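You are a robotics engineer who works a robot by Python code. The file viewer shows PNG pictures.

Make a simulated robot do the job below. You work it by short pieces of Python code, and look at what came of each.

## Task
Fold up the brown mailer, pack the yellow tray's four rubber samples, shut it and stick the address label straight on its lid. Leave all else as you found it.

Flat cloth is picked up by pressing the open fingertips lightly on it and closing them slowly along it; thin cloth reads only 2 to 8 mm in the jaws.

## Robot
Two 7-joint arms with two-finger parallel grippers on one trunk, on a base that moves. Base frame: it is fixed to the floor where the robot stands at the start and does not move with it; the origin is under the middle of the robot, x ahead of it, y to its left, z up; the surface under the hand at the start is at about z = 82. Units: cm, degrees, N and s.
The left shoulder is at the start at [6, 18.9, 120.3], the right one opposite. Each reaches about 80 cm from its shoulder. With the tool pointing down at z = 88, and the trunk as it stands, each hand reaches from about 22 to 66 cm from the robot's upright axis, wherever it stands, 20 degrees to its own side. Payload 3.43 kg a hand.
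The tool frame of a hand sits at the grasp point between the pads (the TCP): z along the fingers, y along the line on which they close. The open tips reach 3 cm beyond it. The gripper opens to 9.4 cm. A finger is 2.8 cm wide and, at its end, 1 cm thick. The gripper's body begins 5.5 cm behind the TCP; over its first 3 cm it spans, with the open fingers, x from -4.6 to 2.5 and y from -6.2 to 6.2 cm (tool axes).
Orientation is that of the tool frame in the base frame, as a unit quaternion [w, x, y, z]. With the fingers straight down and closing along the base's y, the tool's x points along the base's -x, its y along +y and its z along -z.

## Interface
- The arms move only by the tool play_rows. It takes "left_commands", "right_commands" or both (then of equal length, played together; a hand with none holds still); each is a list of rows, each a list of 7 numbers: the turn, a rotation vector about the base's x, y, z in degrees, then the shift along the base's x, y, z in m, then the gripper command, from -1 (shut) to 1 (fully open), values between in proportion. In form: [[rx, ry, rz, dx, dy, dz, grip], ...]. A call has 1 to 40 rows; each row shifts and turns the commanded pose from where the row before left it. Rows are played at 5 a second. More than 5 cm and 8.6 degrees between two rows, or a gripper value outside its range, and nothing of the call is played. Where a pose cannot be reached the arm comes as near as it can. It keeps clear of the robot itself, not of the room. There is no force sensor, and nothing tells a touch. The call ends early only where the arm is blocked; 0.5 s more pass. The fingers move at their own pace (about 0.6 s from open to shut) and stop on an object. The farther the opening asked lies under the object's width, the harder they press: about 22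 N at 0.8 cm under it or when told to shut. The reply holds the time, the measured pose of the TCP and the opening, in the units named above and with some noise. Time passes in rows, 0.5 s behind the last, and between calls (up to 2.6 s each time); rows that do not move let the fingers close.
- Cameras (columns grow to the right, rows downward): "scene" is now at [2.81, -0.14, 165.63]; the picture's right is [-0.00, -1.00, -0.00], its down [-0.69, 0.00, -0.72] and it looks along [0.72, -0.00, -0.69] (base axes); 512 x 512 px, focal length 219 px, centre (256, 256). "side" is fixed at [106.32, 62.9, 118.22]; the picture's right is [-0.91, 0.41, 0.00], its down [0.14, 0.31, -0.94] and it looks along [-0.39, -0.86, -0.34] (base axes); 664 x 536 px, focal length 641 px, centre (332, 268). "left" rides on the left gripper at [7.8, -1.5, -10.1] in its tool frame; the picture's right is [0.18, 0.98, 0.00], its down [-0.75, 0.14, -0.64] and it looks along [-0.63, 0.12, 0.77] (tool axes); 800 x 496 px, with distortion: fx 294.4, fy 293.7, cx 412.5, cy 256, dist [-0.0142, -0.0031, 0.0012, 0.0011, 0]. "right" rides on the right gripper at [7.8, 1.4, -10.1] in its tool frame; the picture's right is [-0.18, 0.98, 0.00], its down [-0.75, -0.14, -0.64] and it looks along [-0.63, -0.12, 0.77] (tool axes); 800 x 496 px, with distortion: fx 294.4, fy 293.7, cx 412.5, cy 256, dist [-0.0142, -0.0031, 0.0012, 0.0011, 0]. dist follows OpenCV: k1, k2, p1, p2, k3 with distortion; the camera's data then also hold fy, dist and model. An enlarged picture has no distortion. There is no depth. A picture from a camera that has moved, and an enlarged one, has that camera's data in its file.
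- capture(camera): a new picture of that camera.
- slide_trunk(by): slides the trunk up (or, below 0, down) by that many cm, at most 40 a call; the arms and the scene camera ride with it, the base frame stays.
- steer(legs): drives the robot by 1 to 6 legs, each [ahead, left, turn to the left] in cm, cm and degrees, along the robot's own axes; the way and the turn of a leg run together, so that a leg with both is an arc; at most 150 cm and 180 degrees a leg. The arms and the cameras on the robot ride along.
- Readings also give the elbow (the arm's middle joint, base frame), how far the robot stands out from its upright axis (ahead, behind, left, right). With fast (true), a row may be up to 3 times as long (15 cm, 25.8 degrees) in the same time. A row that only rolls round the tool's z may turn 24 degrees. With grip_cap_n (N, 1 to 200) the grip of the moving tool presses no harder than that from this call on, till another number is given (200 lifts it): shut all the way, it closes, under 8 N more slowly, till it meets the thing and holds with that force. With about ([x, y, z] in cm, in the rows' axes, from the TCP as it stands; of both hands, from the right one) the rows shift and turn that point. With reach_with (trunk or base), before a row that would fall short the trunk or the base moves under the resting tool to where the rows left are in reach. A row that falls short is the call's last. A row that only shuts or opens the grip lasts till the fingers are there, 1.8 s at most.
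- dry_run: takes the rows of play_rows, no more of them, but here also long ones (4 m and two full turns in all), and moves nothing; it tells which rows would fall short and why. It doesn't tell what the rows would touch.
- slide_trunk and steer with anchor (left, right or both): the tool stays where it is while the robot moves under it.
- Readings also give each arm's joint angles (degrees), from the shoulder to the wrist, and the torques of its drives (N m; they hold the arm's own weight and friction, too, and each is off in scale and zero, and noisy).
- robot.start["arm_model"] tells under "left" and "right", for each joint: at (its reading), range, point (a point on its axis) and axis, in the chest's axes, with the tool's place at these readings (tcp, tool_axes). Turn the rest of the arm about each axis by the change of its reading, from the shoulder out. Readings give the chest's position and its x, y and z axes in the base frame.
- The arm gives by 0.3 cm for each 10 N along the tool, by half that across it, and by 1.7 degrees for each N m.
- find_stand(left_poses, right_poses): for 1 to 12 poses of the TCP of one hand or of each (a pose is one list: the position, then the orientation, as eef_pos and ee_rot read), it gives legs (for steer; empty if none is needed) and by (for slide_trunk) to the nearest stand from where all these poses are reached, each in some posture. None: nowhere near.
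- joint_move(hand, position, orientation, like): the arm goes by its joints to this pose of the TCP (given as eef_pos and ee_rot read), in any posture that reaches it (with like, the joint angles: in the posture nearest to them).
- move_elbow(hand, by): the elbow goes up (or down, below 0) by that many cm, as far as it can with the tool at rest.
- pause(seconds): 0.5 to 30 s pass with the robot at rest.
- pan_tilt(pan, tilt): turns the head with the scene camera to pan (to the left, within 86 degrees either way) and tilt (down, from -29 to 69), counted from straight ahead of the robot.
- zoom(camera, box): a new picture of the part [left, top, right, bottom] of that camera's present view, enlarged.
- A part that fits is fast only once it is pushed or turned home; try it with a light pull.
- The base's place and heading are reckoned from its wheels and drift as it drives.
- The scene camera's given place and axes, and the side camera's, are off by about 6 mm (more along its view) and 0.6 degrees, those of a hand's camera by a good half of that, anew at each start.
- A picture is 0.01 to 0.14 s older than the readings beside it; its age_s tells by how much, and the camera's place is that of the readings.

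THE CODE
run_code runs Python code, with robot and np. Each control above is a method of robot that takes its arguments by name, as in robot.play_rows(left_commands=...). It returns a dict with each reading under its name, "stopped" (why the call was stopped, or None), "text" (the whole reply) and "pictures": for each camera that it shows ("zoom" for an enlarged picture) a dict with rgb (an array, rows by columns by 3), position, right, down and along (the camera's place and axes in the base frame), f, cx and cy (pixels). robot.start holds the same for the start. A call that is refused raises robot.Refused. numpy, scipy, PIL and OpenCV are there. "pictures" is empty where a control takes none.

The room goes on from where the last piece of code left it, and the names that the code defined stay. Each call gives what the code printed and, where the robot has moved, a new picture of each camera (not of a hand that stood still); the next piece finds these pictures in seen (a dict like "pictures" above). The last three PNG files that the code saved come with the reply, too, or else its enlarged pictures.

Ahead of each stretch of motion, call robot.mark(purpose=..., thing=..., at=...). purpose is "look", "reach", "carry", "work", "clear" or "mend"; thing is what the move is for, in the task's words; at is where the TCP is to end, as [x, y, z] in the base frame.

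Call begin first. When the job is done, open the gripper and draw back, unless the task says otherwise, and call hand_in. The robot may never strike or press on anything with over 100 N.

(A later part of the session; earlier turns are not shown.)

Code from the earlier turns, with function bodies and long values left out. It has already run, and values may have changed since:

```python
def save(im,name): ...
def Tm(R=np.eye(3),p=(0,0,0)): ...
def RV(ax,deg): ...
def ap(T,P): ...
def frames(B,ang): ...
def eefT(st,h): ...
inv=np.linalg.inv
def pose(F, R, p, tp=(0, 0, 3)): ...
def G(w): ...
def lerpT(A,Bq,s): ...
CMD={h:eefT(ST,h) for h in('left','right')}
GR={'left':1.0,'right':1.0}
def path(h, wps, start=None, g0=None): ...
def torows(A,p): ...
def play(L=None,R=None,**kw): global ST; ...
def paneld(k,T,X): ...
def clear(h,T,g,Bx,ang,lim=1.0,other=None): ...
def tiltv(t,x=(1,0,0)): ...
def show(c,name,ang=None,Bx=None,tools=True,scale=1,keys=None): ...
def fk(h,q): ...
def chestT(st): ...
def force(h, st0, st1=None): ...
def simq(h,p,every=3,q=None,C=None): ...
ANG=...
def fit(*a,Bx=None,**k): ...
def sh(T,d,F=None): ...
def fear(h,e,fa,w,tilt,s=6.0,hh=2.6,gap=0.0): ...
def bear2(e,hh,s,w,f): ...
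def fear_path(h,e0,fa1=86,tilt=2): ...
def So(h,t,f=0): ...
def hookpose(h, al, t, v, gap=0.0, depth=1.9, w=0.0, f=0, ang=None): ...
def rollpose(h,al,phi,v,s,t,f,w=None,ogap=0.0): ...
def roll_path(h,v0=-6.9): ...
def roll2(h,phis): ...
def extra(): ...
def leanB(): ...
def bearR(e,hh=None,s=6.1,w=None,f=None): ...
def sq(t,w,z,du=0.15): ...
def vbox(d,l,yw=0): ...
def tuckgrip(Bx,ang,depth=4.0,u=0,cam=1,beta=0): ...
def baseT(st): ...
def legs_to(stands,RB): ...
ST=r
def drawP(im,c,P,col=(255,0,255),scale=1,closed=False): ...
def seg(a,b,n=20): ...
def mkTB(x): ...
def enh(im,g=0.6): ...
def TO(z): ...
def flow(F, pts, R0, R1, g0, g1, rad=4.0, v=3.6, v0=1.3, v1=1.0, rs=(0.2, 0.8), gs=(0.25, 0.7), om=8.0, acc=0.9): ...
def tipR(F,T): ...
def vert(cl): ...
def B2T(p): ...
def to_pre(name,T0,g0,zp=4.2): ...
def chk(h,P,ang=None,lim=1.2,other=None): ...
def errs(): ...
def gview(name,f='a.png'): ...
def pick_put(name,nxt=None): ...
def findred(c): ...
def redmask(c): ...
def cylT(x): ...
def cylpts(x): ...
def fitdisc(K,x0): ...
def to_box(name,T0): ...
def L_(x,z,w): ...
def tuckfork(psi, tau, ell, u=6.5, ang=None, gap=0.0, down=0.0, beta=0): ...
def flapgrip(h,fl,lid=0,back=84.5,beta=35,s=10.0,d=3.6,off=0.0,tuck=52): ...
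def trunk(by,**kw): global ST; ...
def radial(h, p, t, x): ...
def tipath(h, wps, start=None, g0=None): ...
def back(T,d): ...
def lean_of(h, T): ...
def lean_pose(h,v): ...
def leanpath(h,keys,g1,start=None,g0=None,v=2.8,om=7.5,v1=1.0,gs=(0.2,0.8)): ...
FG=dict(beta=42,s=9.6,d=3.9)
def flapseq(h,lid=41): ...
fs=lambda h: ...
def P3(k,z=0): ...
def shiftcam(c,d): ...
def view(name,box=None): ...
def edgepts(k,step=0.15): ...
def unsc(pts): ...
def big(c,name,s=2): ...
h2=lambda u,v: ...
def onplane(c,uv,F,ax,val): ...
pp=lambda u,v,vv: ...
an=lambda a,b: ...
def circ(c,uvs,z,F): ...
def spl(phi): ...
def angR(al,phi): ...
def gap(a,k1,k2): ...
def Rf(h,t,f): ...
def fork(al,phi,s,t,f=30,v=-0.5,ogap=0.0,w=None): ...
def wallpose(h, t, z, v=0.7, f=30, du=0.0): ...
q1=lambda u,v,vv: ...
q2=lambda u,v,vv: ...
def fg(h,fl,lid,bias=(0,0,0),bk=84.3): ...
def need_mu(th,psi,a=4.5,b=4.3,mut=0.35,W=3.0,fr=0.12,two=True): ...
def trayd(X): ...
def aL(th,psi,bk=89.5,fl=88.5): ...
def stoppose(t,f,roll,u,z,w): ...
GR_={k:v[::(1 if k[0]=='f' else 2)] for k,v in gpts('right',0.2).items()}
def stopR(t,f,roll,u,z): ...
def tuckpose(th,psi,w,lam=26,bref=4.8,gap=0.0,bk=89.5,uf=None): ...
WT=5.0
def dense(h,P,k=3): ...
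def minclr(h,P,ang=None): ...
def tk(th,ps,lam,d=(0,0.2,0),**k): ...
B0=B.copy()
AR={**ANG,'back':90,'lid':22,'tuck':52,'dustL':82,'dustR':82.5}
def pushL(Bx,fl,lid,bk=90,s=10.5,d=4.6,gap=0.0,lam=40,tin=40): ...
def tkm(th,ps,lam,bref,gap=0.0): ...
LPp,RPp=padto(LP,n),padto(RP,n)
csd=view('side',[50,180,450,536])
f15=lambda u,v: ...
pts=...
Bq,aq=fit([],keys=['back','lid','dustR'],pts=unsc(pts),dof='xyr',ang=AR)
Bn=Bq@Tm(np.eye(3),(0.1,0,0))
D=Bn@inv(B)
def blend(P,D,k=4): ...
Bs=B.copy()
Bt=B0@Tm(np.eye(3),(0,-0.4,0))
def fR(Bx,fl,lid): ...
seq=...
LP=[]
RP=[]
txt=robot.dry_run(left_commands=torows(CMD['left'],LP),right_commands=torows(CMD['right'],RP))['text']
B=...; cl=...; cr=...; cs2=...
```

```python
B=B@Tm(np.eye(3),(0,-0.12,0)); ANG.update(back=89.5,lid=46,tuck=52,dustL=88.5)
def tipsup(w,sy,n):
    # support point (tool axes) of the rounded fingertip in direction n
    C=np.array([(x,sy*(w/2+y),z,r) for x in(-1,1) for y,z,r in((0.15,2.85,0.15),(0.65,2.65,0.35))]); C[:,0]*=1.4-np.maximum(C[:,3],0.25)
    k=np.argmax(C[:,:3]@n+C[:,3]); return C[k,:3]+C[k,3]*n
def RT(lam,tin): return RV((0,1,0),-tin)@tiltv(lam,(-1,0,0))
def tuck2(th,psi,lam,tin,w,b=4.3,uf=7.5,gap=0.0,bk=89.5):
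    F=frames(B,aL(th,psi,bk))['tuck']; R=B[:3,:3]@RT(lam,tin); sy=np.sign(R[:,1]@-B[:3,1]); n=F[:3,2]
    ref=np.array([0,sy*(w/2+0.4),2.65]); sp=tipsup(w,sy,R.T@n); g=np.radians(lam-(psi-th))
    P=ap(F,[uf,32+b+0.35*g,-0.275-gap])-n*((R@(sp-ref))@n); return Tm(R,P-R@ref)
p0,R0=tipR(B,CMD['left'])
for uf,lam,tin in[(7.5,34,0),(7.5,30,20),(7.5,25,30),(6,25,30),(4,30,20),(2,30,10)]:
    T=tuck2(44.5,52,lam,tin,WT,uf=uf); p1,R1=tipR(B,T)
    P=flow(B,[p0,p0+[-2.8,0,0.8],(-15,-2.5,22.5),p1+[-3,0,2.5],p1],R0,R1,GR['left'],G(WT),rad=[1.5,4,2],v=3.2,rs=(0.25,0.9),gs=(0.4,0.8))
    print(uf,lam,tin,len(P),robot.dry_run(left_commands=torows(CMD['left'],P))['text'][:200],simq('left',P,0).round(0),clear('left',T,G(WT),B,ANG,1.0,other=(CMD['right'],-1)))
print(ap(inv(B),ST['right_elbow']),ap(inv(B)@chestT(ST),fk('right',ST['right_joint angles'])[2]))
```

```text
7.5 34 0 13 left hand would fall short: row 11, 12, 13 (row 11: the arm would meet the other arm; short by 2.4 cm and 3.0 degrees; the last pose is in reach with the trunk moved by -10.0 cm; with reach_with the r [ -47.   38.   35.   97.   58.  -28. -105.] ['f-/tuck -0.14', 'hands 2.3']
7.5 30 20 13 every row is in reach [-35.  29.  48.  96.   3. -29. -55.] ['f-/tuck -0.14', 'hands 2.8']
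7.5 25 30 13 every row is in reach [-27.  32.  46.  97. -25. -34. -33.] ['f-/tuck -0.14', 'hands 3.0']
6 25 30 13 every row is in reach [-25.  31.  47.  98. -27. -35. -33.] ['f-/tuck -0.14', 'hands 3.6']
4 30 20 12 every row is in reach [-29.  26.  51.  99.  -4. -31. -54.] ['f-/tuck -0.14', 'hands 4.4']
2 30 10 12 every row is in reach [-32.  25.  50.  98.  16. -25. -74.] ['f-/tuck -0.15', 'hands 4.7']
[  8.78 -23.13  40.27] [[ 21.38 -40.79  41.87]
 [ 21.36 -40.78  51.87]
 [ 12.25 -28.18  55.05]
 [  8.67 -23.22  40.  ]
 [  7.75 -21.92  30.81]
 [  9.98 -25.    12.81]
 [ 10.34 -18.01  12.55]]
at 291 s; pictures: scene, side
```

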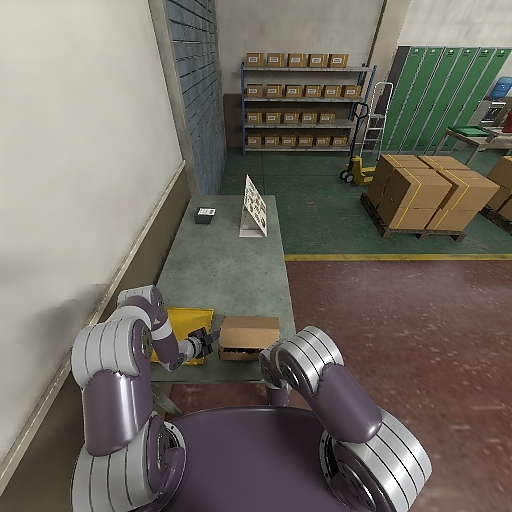

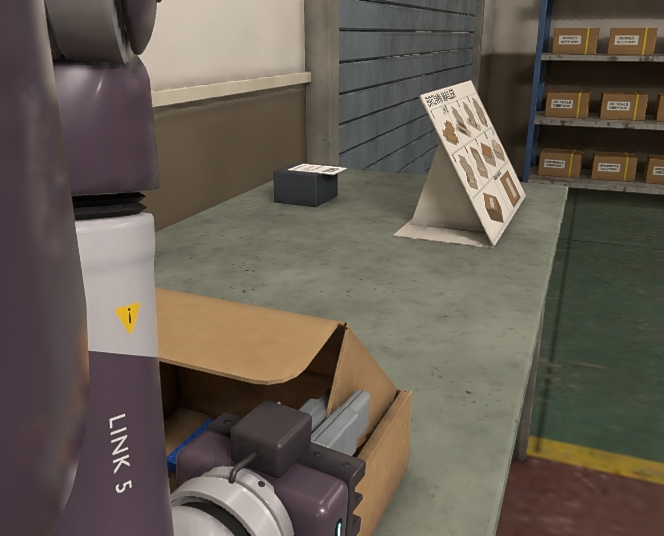

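```python
T=tuck2(44.5,55,28,25,WT); p1,R1=tipR(B,T)
LP=flow(B,[p0,p0+[-2.8,0,0.8],(-15.3,-2.5,22.5),p1+[-2.5,0,3.2],p1],R0,R1,GR['left'],G(WT),rad=[1.5,4,2],v=3.2,v1=0.7,rs=(0.25,0.9),gs=(0.4,0.8))
m=minclr('left',dense('left',LP,2)); print(m); txt=robot.dry_run(left_commands=torows(CMD['left'],LP))['text']; print(txt)
if 'every row' in txt and min(m[3:-4])>0.7:
    robot.mark(purpose='reach',thing='tuck flap of the brown mailer',at=[float(x) for x in T[:3,3]])
    play(L=LP); extra(); errs(); ANG.update(tuck=55)
    cl=view('left'); cr=view('right'); csd=view('side',[140,250,460,536])
    save(show(cl,None,scale=1.5),'b_left.png'); save(show(cr,None,scale=1.5),'b_right.png'); save(show(csd,None,scale=2),'b_side.png')
```

```text
[0.02, 0.84, 1.44, 2.04, 2.06, 2.09, 2.12, 2.44, 2.62, 3.02, 2.39, 2.22, 2.23, 2.25, 2.27, 2.29, 2.32, 2.35, 2.4, 2.45, 2.41, 2.36, 1.84, 1.31, 0.77, 0.22, -0.13, -0.15]
every row is in reach
left tip(box) [ 6.98 -4.83 20.01] err [-0.04 -0.14 -0.02] 0.4 deg w 4.99 q [-31.0, 29.6, 48.6, 96.3, -11.6, -31.7, -43.0] tau [1.37, -9.38, -7.99, -1.58, 0.3, -0.5, -0.04]
right tip(box) [11.22 -1.41 11.8 ] err [0.09 0.03 0.06] 0.7 deg w 0.7 q [-33.5, 78.2, 67.1, 46.6, 39.1, -96.9, 9.7] tau [0.11, -9.11, -2.24, -0.5, 0.22, -0.62, 0.18]
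t 294.7 chest [128.56, 49.4, 133.93]
left err(box) [-0.08  0.12 -0.02] rot(box) [-0.11 -0.31  0.19]
right err(box) [-0.03 -0.08  0.06] rot(box) [ 0.11 -0.62 -0.15]
at 295 s; pictures: scene, right, left, side, b_left.png, b_right.png, b_side.png
```

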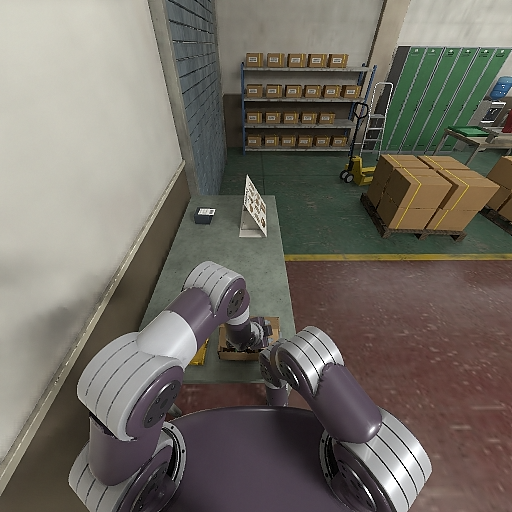

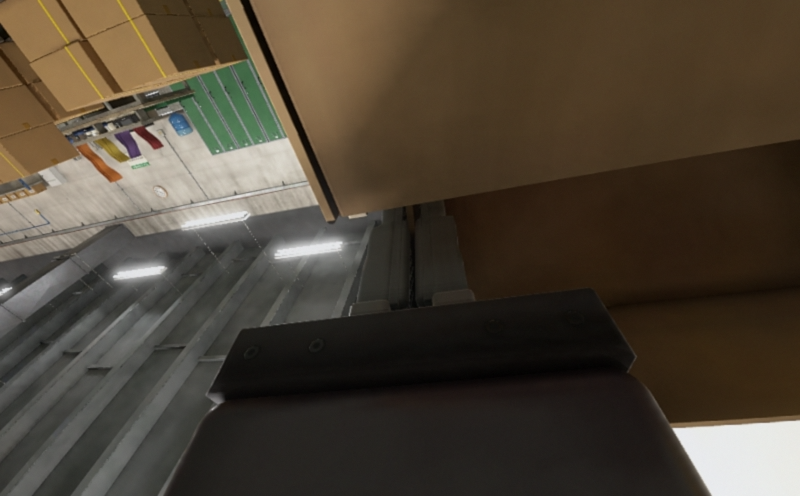

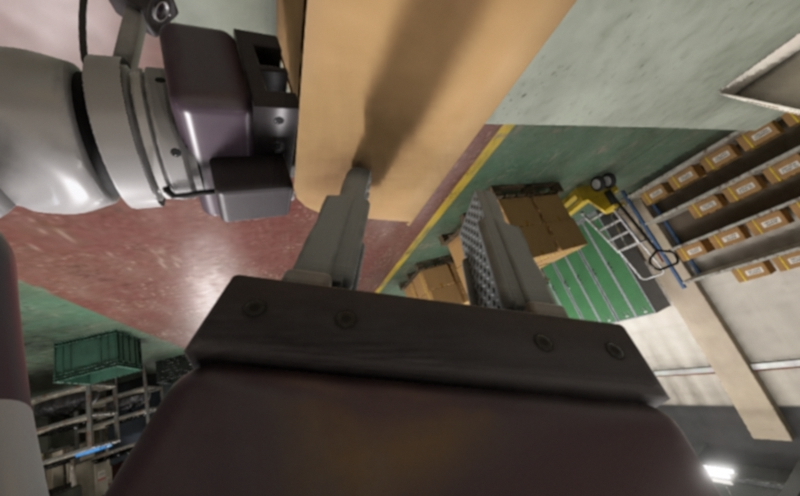

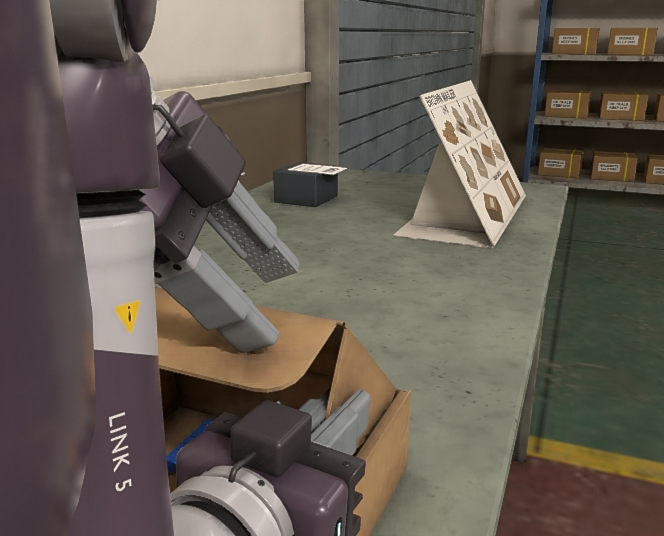

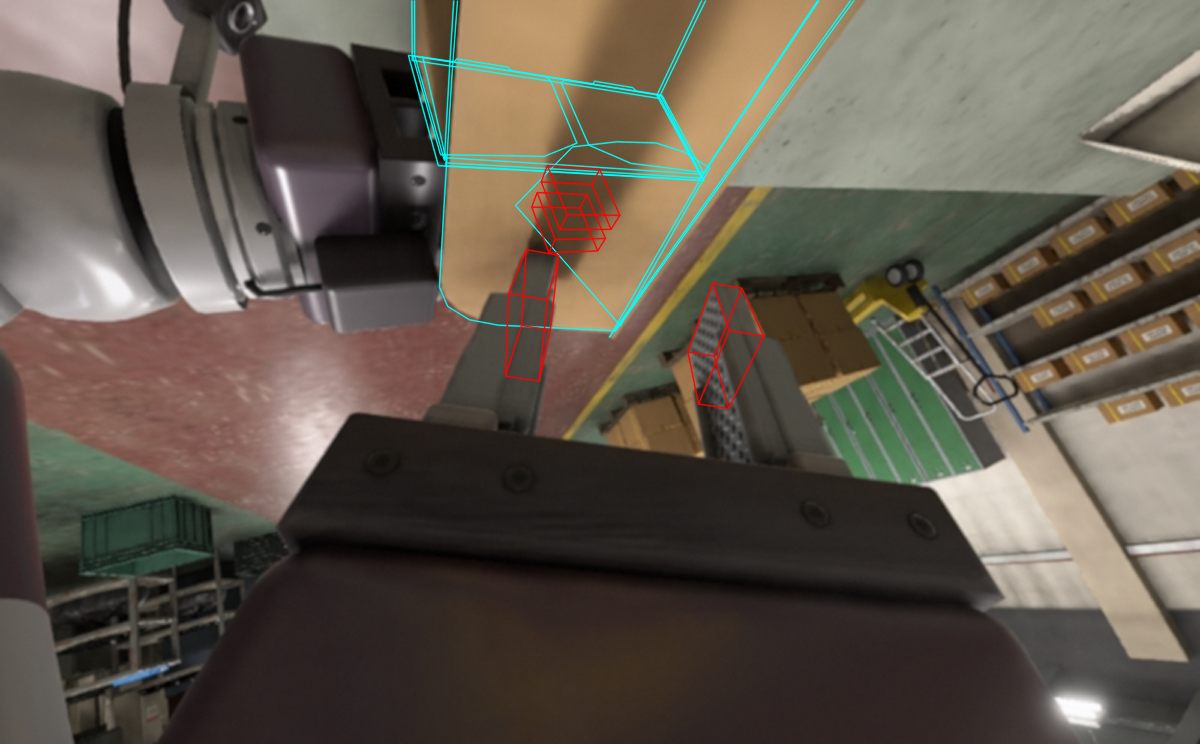

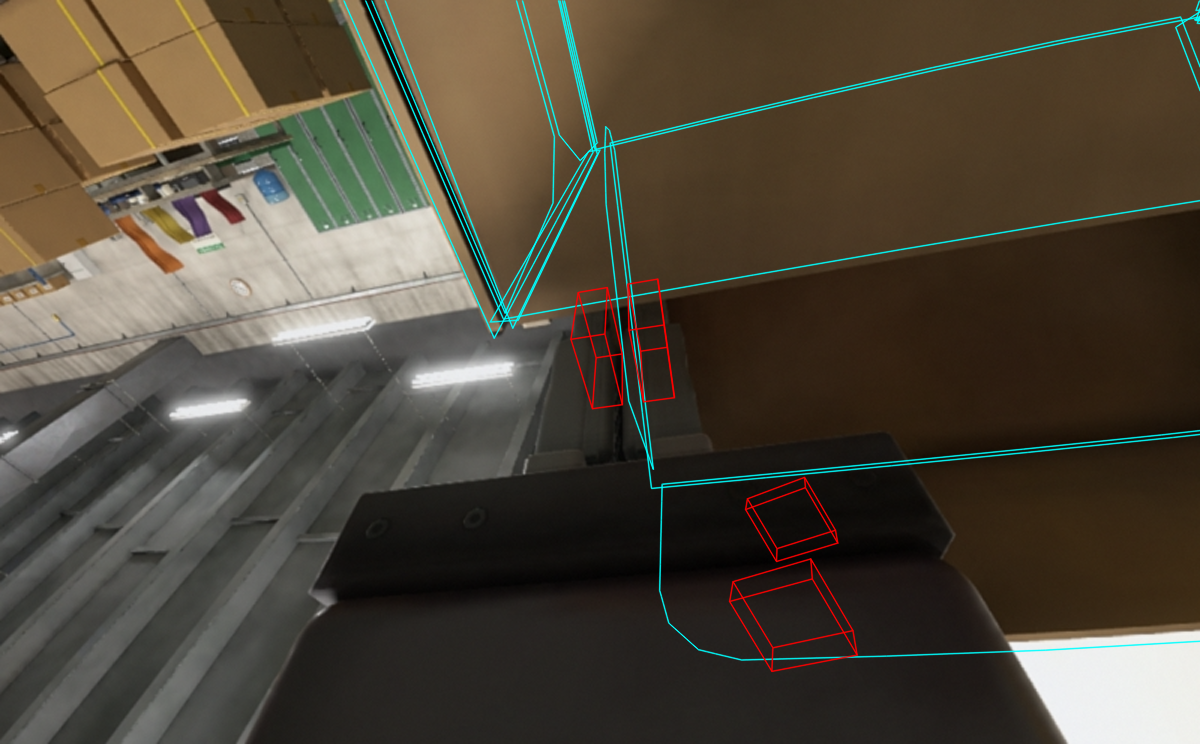

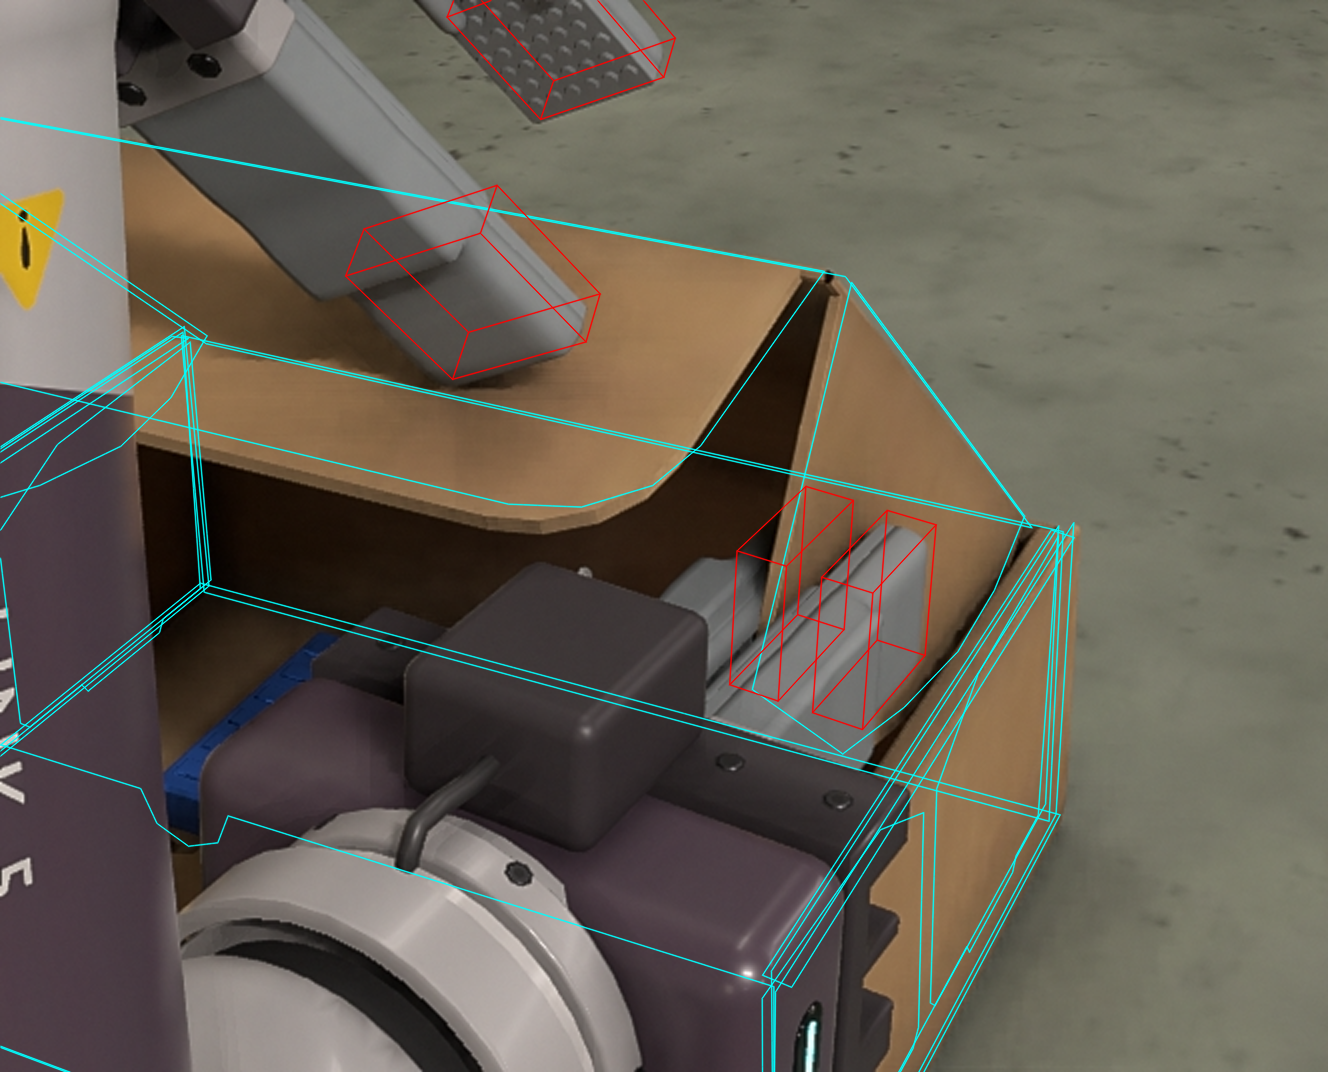

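```python
ANG.update(tuck=59,dustR=88.5); FS=[frames(B,aL(th,psi)) for th,psi in[(47,60),(30,110),(0,90)]]; sR=ap(chestT(ST),[5.9,-19,0])
res=[]
for t in(40,46,52):
  for f in(4,8,12):
    for roll in(10,20,30):
      for u,z in((9.8,5.3),(8.8,5.3),(7.8,5.3)):
        T,cp=stopR(t,f,roll,u,z); reach=np.linalg.norm(ap(T,[0,0,-20.5])-sR)
        if reach>57.6: continue
        X=ap(T,np.vstack([GR_[k] for k in('body','cam','wrist')]))
        cl_=[min(paneld(k,F[k],X).min() for k in('lid','dustR','spR','sideR','back','tuck')) for F in FS]
        if min(cl_)>0.9: res.append((t,f,roll,u,z,round(reach,1),np.round(cl_,1),cp.round(1),T))
for r in sorted(res,key=lambda r:r[7][0])[:6]: print(r[:-1])
TS=sh(stopR(46,8,20,8.8,5.3)[0],(0.15,0.45,-0.2)); print(clear('right',TS,G(0.2),B,ANG,1.2))
p0,R0=tipR(B,CMD['right']); p1r,R1r=tipR(B,TS)
RP=[(CMD['right'],G(2.0)),(back(CMD['right'],0.5),G(2.7))]; pa,_=tipR(B,RP[-1][0])
RP+=flow(B,[pa,pa+[0,-6.3,-0.1],(18,-7,11.8),(17.5,8,9),p1r+[2.5,2.0,1.7],p1r],R0,R1r,G(2.7),G(0.2),rad=[1.3,3,4,2],v=2.9,rs=(0.25,0.85),gs=(0.35,0.7),om=8.0)
print(len(RP),minclr('right',dense('right',RP,2))); print([x for b in RP for x in clear('right',b[0],b[1],B,ANG,-9,other=(CMD['left'],GR['left']))])
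print(robot.dry_run(right_commands=torows(CMD['right'],RP))['text'])
```

```text
(40, 12, 20, 7.8, 5.3, np.float64(55.0), array([1.2, 2.3, 2.7]), array([8.5, 7.5, 7.7]))
(40, 8, 10, 7.8, 5.3, np.float64(55.9), array([1.7, 2. , 2.9]), array([8.6, 7.9, 7.9]))
(40, 8, 20, 7.8, 5.3, np.float64(56.1), array([1.6, 2.8, 3. ]), array([8.6, 7.7, 7.9]))
(46, 8, 10, 7.8, 5.3, np.float64(56.8), array([1.7, 2.7, 2.8]), array([8.9, 7.9, 7.8]))
(46, 8, 20, 7.8, 5.3, np.float64(57.0), array([1.5, 2.7, 2.8]), array([8.9, 7.7, 7.7]))
(40, 4, 10, 7.8, 5.3, np.float64(57.0), array([2.1, 2.8, 3.2]), array([9. , 8.2, 7.8]))
['f+/back 0.33', 'f+/lid 0.37', 'f+/ebR 0.82', 'f+/sideR 0.64', 'f+/spR 0.87', 'f+/inR 0.89', 'f+/dustR 0.75', 'f-/back 0.73', 'f-/lid 1.03', 'f-/ebR 0.88', 'f-/sideR 0.73', 'f-/spR 1.09', 'f-/inR 1.17']
20 [-0.15, -0.01, 0.16, 0.18, 0.41, 0.61, 0.68, 0.79, 1.49, 1.49, 1.61, 1.73, 2.25, 2.97, 3.29, 3.5, 3.5, 3.5, 3.5, 3.5, 3.5, 3.5, 3.5, 3.5, 3.5, 3.5, 3.5, 3.37, 2.89, 2.42, 1.76, 1.23, 1.25, 1.78, 1.95, 2.09, 1.59, 1.1, 0.71, 0.33]
['hands 2.7', 'hands 3.0', 'hands 4.4', 'hands 4.9']
right hand would fall short: row 5 (row 5: the arm would meet the robot's body; short by 0.9 cm and 0.0 degrees; another posture of the arm reaches the last pose; with reach_with the robot looks for a place from which the rows are in reach)
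at 295 s; pictures: scene, side
```

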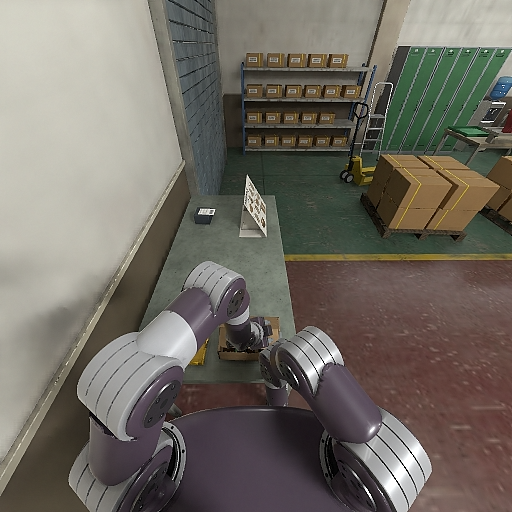

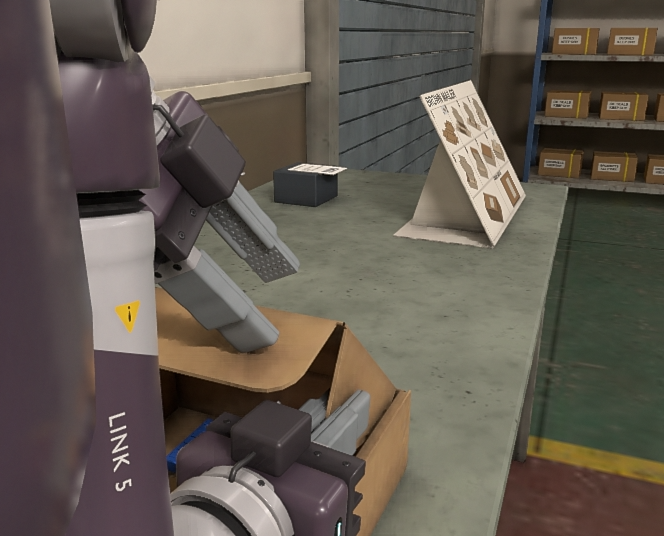

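```python
TS=sh(stopR(40,8,20,7.8,5.3)[0],(0.15,0.45,-0.2)); p1r,R1r=tipR(B,TS)
def yw(d,a): return pose(B,RV((0,0,1),a)@R0,p0+np.array(d))
RP=[(CMD['right'],G(2.0)),(yw((0.15,-0.5,0),2),G(3.2)),(yw((0.25,-2.1,-0.1),7),G(3.2)),(yw((0.3,-4.0,-0.15),14),G(3.2)),(yw((0.7,-5.7,-0.15),21),G(3.2)),(yw((2.6,-6.5,-0.1),27),G(3.2))]
pa,Ra=tipR(B,RP[-1][0])
RP+=flow(B,[pa,(18,-7.3,11.8),(17,8,9.5),p1r+[3.0,2.2,2.4],p1r],Ra,R1r,G(3.2),G(0.2),rad=[3,4,2],v=2.9,v0=2.2,rs=(0.08,0.85),gs=(0.2,0.6),om=8.0)
m=minclr('right',dense('right',RP,2)); print(len(RP),m); print([x for b in RP for x in clear('right',b[0],b[1],B,ANG,-9,other=(CMD['left'],GR['left']))])
txt=robot.dry_run(right_commands=torows(CMD['right'],RP))['text']; print(txt); chk('right',RP,lim=0.8)
```

```text
19 [-0.15, -0.01, 0.18, 0.35, 1.02, 1.19, 1.2, 1.25, 1.39, 1.39, 1.41, 1.44, 1.5, 1.56, 2.22, 3.0, 3.5, 3.5, 3.5, 3.5, 3.5, 3.5, 3.5, 3.5, 3.46, 3.25, 2.66, 2.08, 1.25, 1.08, 1.68, 2.38, 2.3, 2.24, 1.69, 1.11, 0.71, 0.37]
['hands 2.7', 'hands 3.2', 'hands 4.9']
every row is in reach
  0 [11.24 -1.33 11.73] ['f-/dustR -0.01', 'body/tuck 0.16']
  1 [11.39 -1.83 11.73] ['body/tuck 0.35']
  18 [ 7.95 11.08  5.1 ] ['f+/back 0.37', 'f+/lid 0.38', 'f-/back 0.75', 'f-/lid 0.77']
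at 295 s; pictures: scene, side
```

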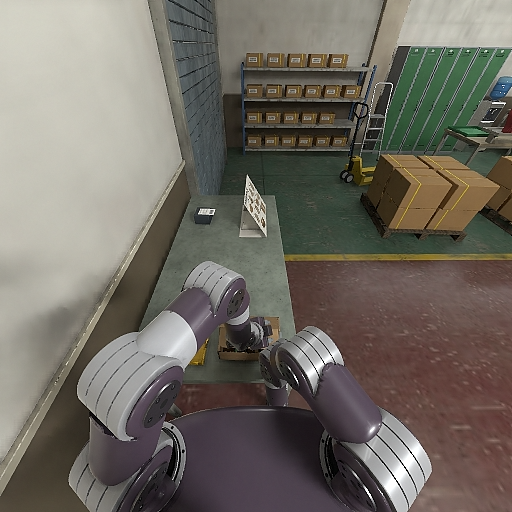

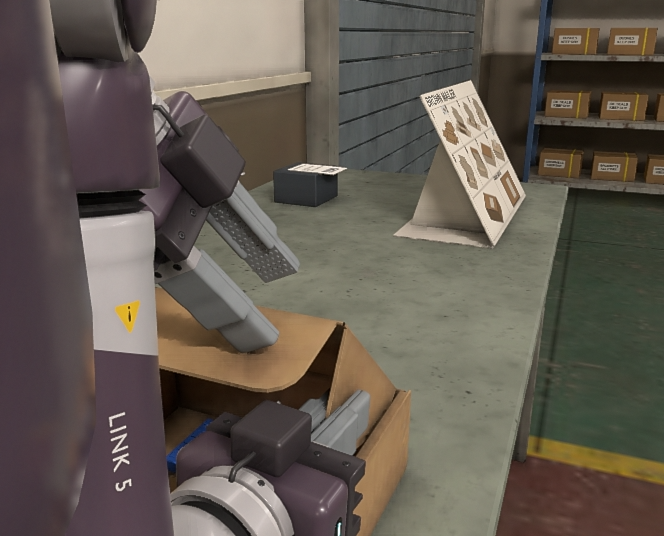

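```python
RP[0]=(CMD['right'],G(3.0))
robot.mark(purpose='reach',thing='back wall of the brown mailer',at=[float(x) for x in TS[:3,3]])
play(R=RP,grip_cap_n=200); extra(); errs()
cl=view('left'); cr=view('right'); csd=view('side',[100,250,460,536])
save(show(cl,None,scale=1.5),'b_left.png'); save(show(cr,None,scale=1.5),'b_right.png'); save(show(csd,None,scale=2),'b_side.png')
```

```text
left tip(box) [ 7.02 -4.83 19.98] err [-0.06 -0.11 -0.05] 0.3 deg w 4.99 q [-31.1, 29.7, 49.4, 95.7, -11.4, -31.9, -43.1] tau [0.63, -9.91, -8.53, -1.53, 0.42, -0.45, -0.11]
right tip(box) [ 7.9  11.06  5.07] err [ 0.05 -0.05 -0.02] 0.5 deg w 0.28 q [3.8, 94.2, 10.5, 41.1, -117.2, -45.6, 110.7] tau [-0.02, -17.17, -8.64, -4.16, 0.39, -0.55, 0.13]
t 299.7 chest [128.4, 49.36, 134.09]
left err(box) [-0.04  0.11 -0.05] rot(box) [-0.15 -0.18  0.1 ]
right err(box) [-0.07 -0.01 -0.02] rot(box) [ 0.06 -0.43  0.26]
at 300 s; pictures: scene, right, side, b_left.png, b_right.png, b_side.png
```

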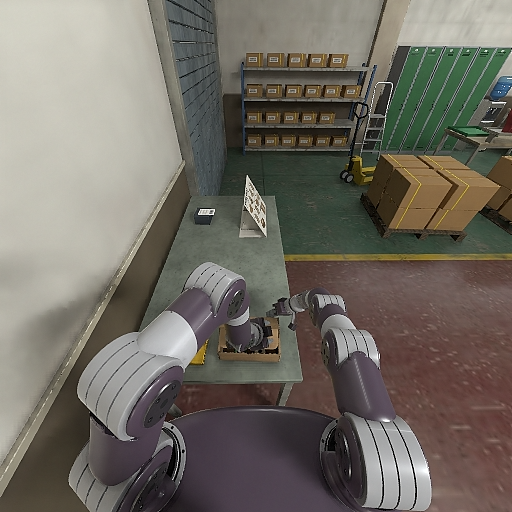

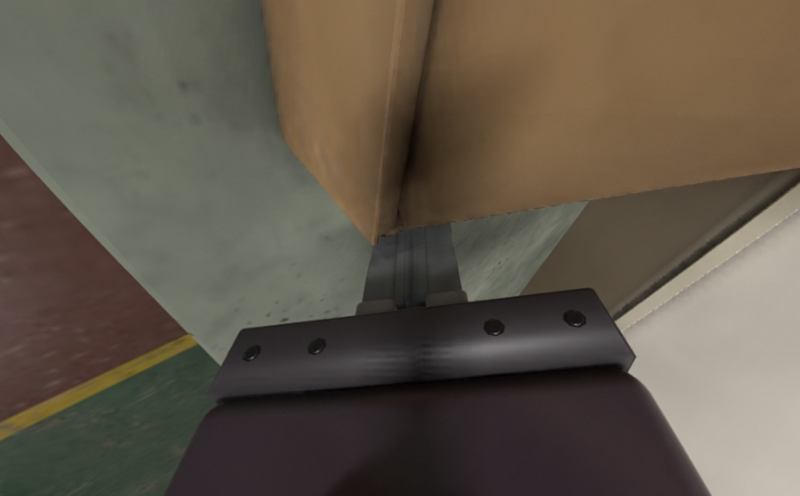

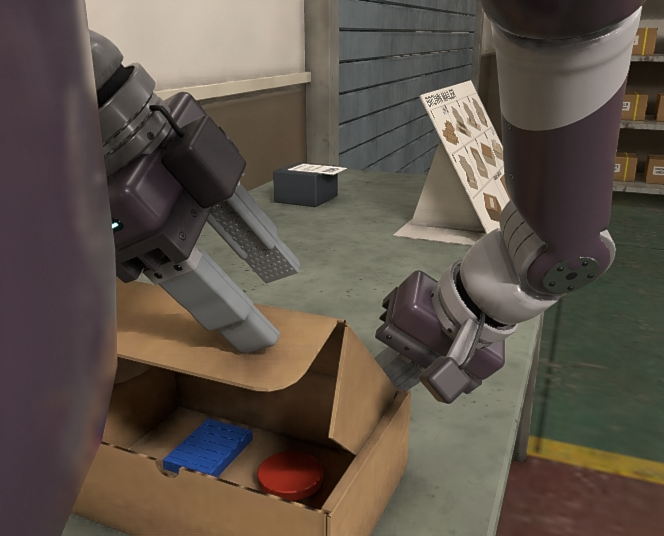

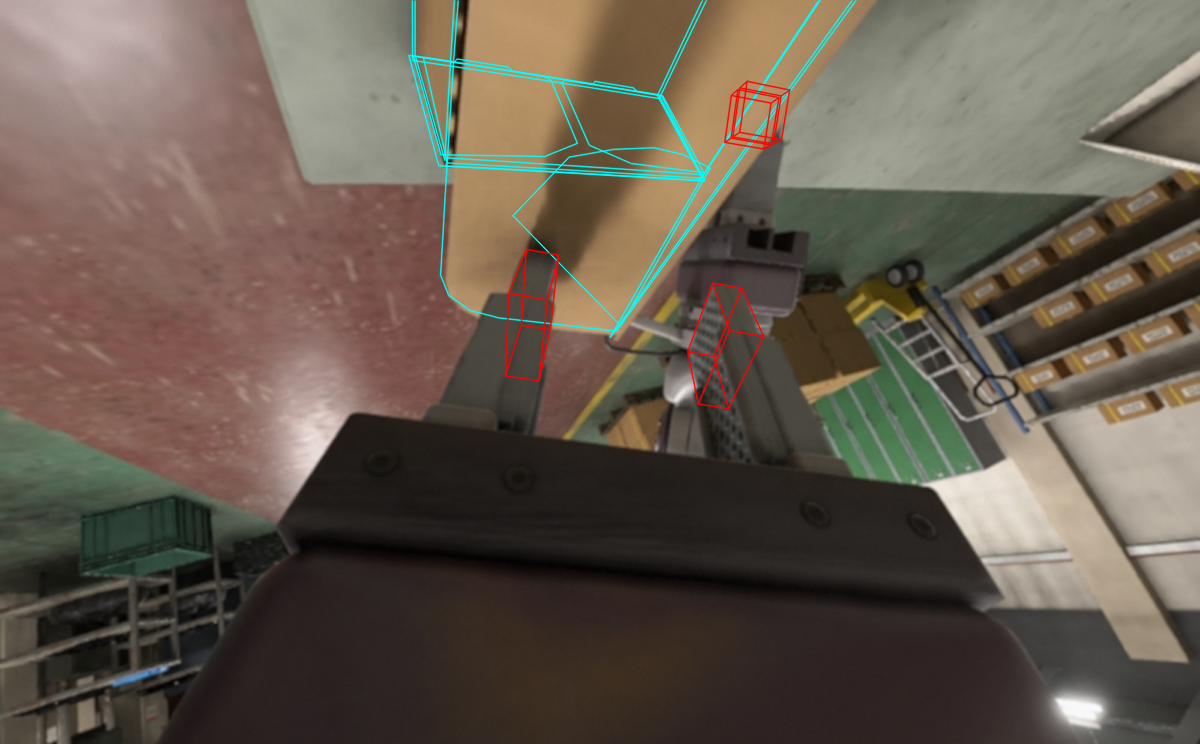

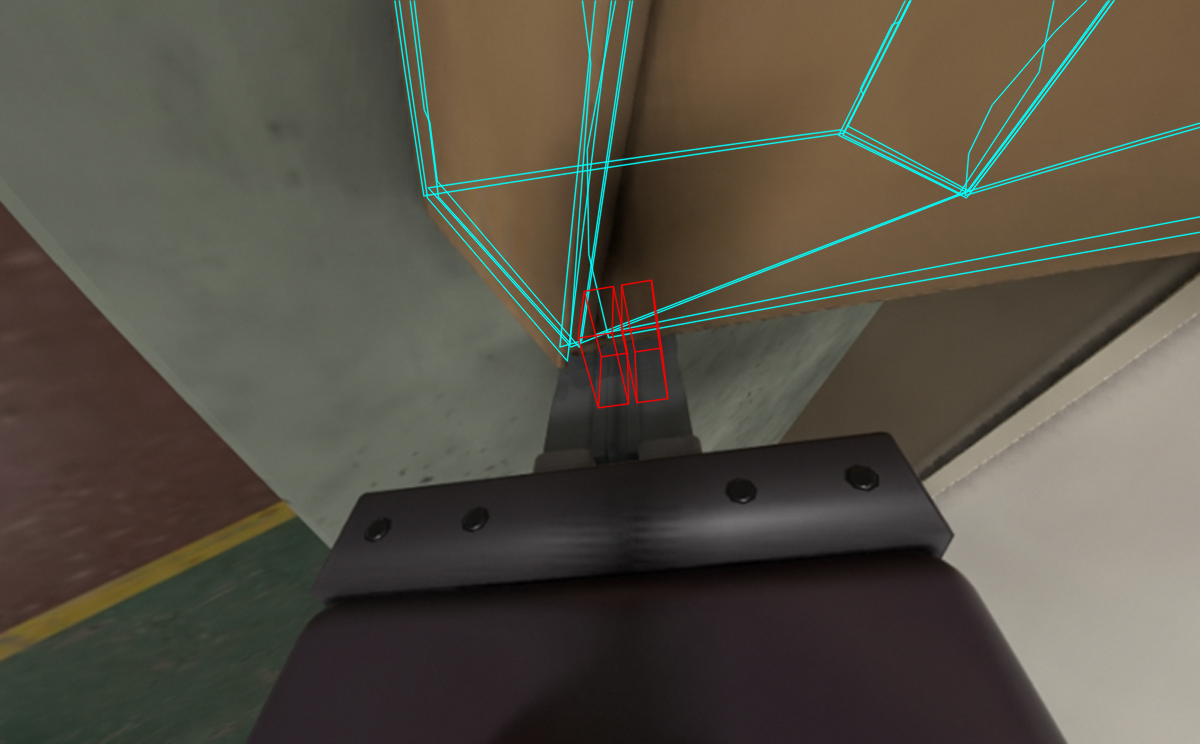

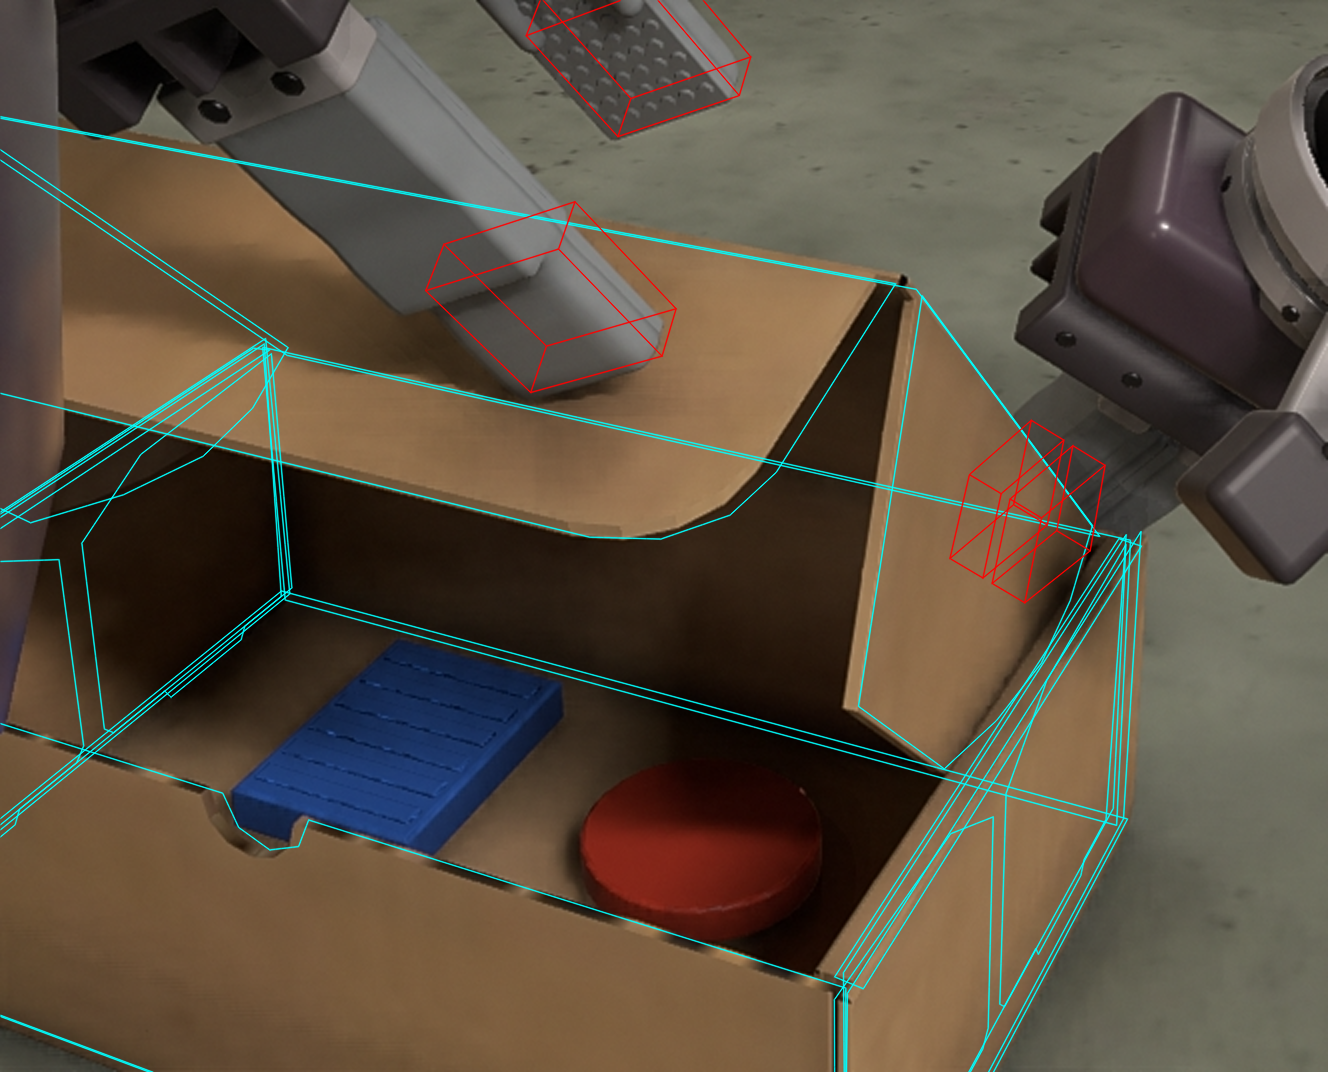

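```python
pts=[(csd,'lid',(11.52,32.0,-0.15),h2(905,281)),(csd,'dustR',(18.44,28.94,-0.15),h2(851,708)),(csd,'tuck',(8.83,39.27,-0.15),h2(622,531)),(csd,'sideR',(20.6,8.32,-0.15),h2(1142,533)),(csd,'front',(0,-14.98,-0.15),h2(262,850)),(csd,'front',(12.28,-15.99,-0.15),h2(838,992)),
(cl,'lid',(11.52,32.0,-0.3),f15(617,333)),(cl,'tuck',(8.83,39.27,-0.3),f15(448,270)),(cr,'sideR',(20.6,8.32,-0.15),f15(562,366)),(cr,'sideR',(12.5,8.32,-0.3),f15(428,203))]
Bq,aq=fit([],keys=['back','lid','tuck'],pts=unsc(pts),dof='xy',ang=ANG)
Tm_=eefT(ST,'left'); F=frames(Bq,aq)['tuck']; sy=np.sign(Tm_[:3,1]@-B[:3,1])
print('ref on tuck',ap(inv(F)@Tm_,[0,sy*(WT/2+0.4),2.65])-[0,32,0],'support',ap(inv(F)@Tm_,tipsup(WT,sy,Tm_[:3,:3].T@F[:3,2]))-[0,32,0])
for th,ps,lam,tin in[(45.3,61,28,25),(42,72,28,24),(38,87,28,22),(34,100,27,20),(30,111,26,18),(26,113,27,18),(21,112,30,18)]:
    T=tuck2(th,ps,lam,tin,WT,gap=0.15); a=aL(th,ps); print(th,ps,tipR(B,T)[0],'edge',ap(inv(B)@frames(B,a)['tuck'],[0,39.27,-0.15])[1:],clear('left',T,G(WT),B,a,1.5))
print(tipR(B,CMD['left'])[0])
```

```text
fit xy [-0.12  0.07] {'back': 87.2, 'lid': 48.8, 'tuck': 60.8} [] pts [  7.   -0.9   8.6  -3.1 -14.    3.7   0.7  -2.7   0.1   0.4  -0.1  -1.4   3.2   2.7   0.7   0.1   3.8  -0.2  -4.   -1.4]
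ref on tuck [ 7.59  4.44 -1.71] support [ 6.69  4.81 -0.89]
45.3 61 [ 7.06 -4.78 19.9 ] edge [-10.    17.11] ['f+/lid 1.23', 'f+/tuck 1.24', 'f-/tuck -0.04']
42 72 [ 7.07 -5.14 18.12] edge [-9.93 14.78] ['f+/lid 0.48', 'f+/tuck 0.71', 'f-/tuck 0.04']
38 87 [ 7.11 -5.1  16.03] edge [-9.12 12.07] ['f+/lid -0.02', 'f+/tuck 0.74', 'f-/tuck 0.02']
34 100 [ 7.16 -4.73 14.25] edge [-7.96 10.02] ['f+/lid -0.15', 'f+/tuck 1.04', 'f-/tuck 0.03']
30 111 [ 7.2  -4.25 12.83] edge [-6.73  8.53] ['f+/lid -0.13', 'f-/tuck 0.05']
26 113 [ 7.19 -4.34 11.8 ] edge [-6.5   7.47] ['f+/lid -0.13', 'f-/tuck 0.07']
21 112 [ 7.15 -4.67 10.6 ] edge [-6.55  6.18] ['f+/lid -0.15', 'f-/front 0.88', 'f-/tuck 0.07']
[ 7.06 -4.94 20.03]
at 300 s; pictures: none, as the robot has not moved
```

```python
def reargap(T,a,w):
    F=frames(B,a)['lid']; sy=-np.sign(T[:3,1]@-B[:3,1]); return -0.275-ap(inv(F)@T,tipsup(w,sy,T[:3,:3].T@F[:3,2]))[2]
KT=[(42.5,72,30,24,0.05),(38.5,87,32,22,0.3),(35,100,32,20,0.5),(31,111,31,18,0.65)]
wp=[]
for th,ps,lam,tin,bv in KT:
    T=tuck2(th,ps,lam,tin,WT,gap=0.2); print(th,ps,'rear gap %.2f'%reargap(T,aL(th,ps),WT)); wp.append((sh(T,(0,bv-0.1,0)),None,1.1))
LP=path('left',wp); RP=[(sh(CMD['right'],(0,-0.2*min(1,(i+1)/2),0)),GR['right']) for i in range(len(LP))]
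txt=robot.dry_run(left_commands=torows(CMD['left'],LP),right_commands=torows(CMD['right'],RP))['text']; print(len(LP),txt); stA=ST
if 'every row' in txt:
    robot.mark(purpose='work',thing='tuck flap of the brown mailer',at=[float(x) for x in LP[-1][0][:3,3]])
    play(L=LP,R=RP,grip_cap_n=200); extra(); errs(); print(force('left',stA),force('right',stA)); ANG.update(aL(31,111))
    cl=view('left'); cr=view('right'); csd=view('side',[60,250,460,536])
    save(show(cl,None,scale=1.5),'b_left.png'); save(show(cr,None,scale=1.5),'b_right.png'); save(show(csd,None,scale=2),'b_side.png')
```

```text
42.5 72 rear gap 0.69
38.5 87 rear gap 0.25
35 100 rear gap 0.10
31 111 rear gap 0.07
7 every row is in reach
left tip(box) [ 7.11 -4.   13.31] err [0.19 0.1  0.01] 0.4 deg w 5.12 q [-35.0, 43.2, 50.0, 84.2, 5.0, -32.8, -57.8] tau [1.24, -11.15, -9.43, -3.19, 0.62, -0.98, -0.08]
right tip(box) [ 7.82 10.88  5.33] err [ 0.09 -0.11  0.24] 0.4 deg w 0.28 q [3.8, 93.7, 10.8, 41.5, -116.9, -45.5, 110.5] tau [-0.56, -14.25, -7.13, -3.3, -0.13, -0.89, 0.1]
t 301.6 chest [128.53, 49.49, 134.15]
left err(box) [-0.04 -0.21  0.01] rot(box) [-0.06 -0.24 -0.36]
right err(box) [-0.14  0.    0.24] rot(box) [ 0.15 -0.32  0.12]
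[ 0.31  3.31 -0.35] [-0.7  -2.46 -2.25]
at 302 s; pictures: scene, left, side, b_left.png, b_right.png, b_side.png
```

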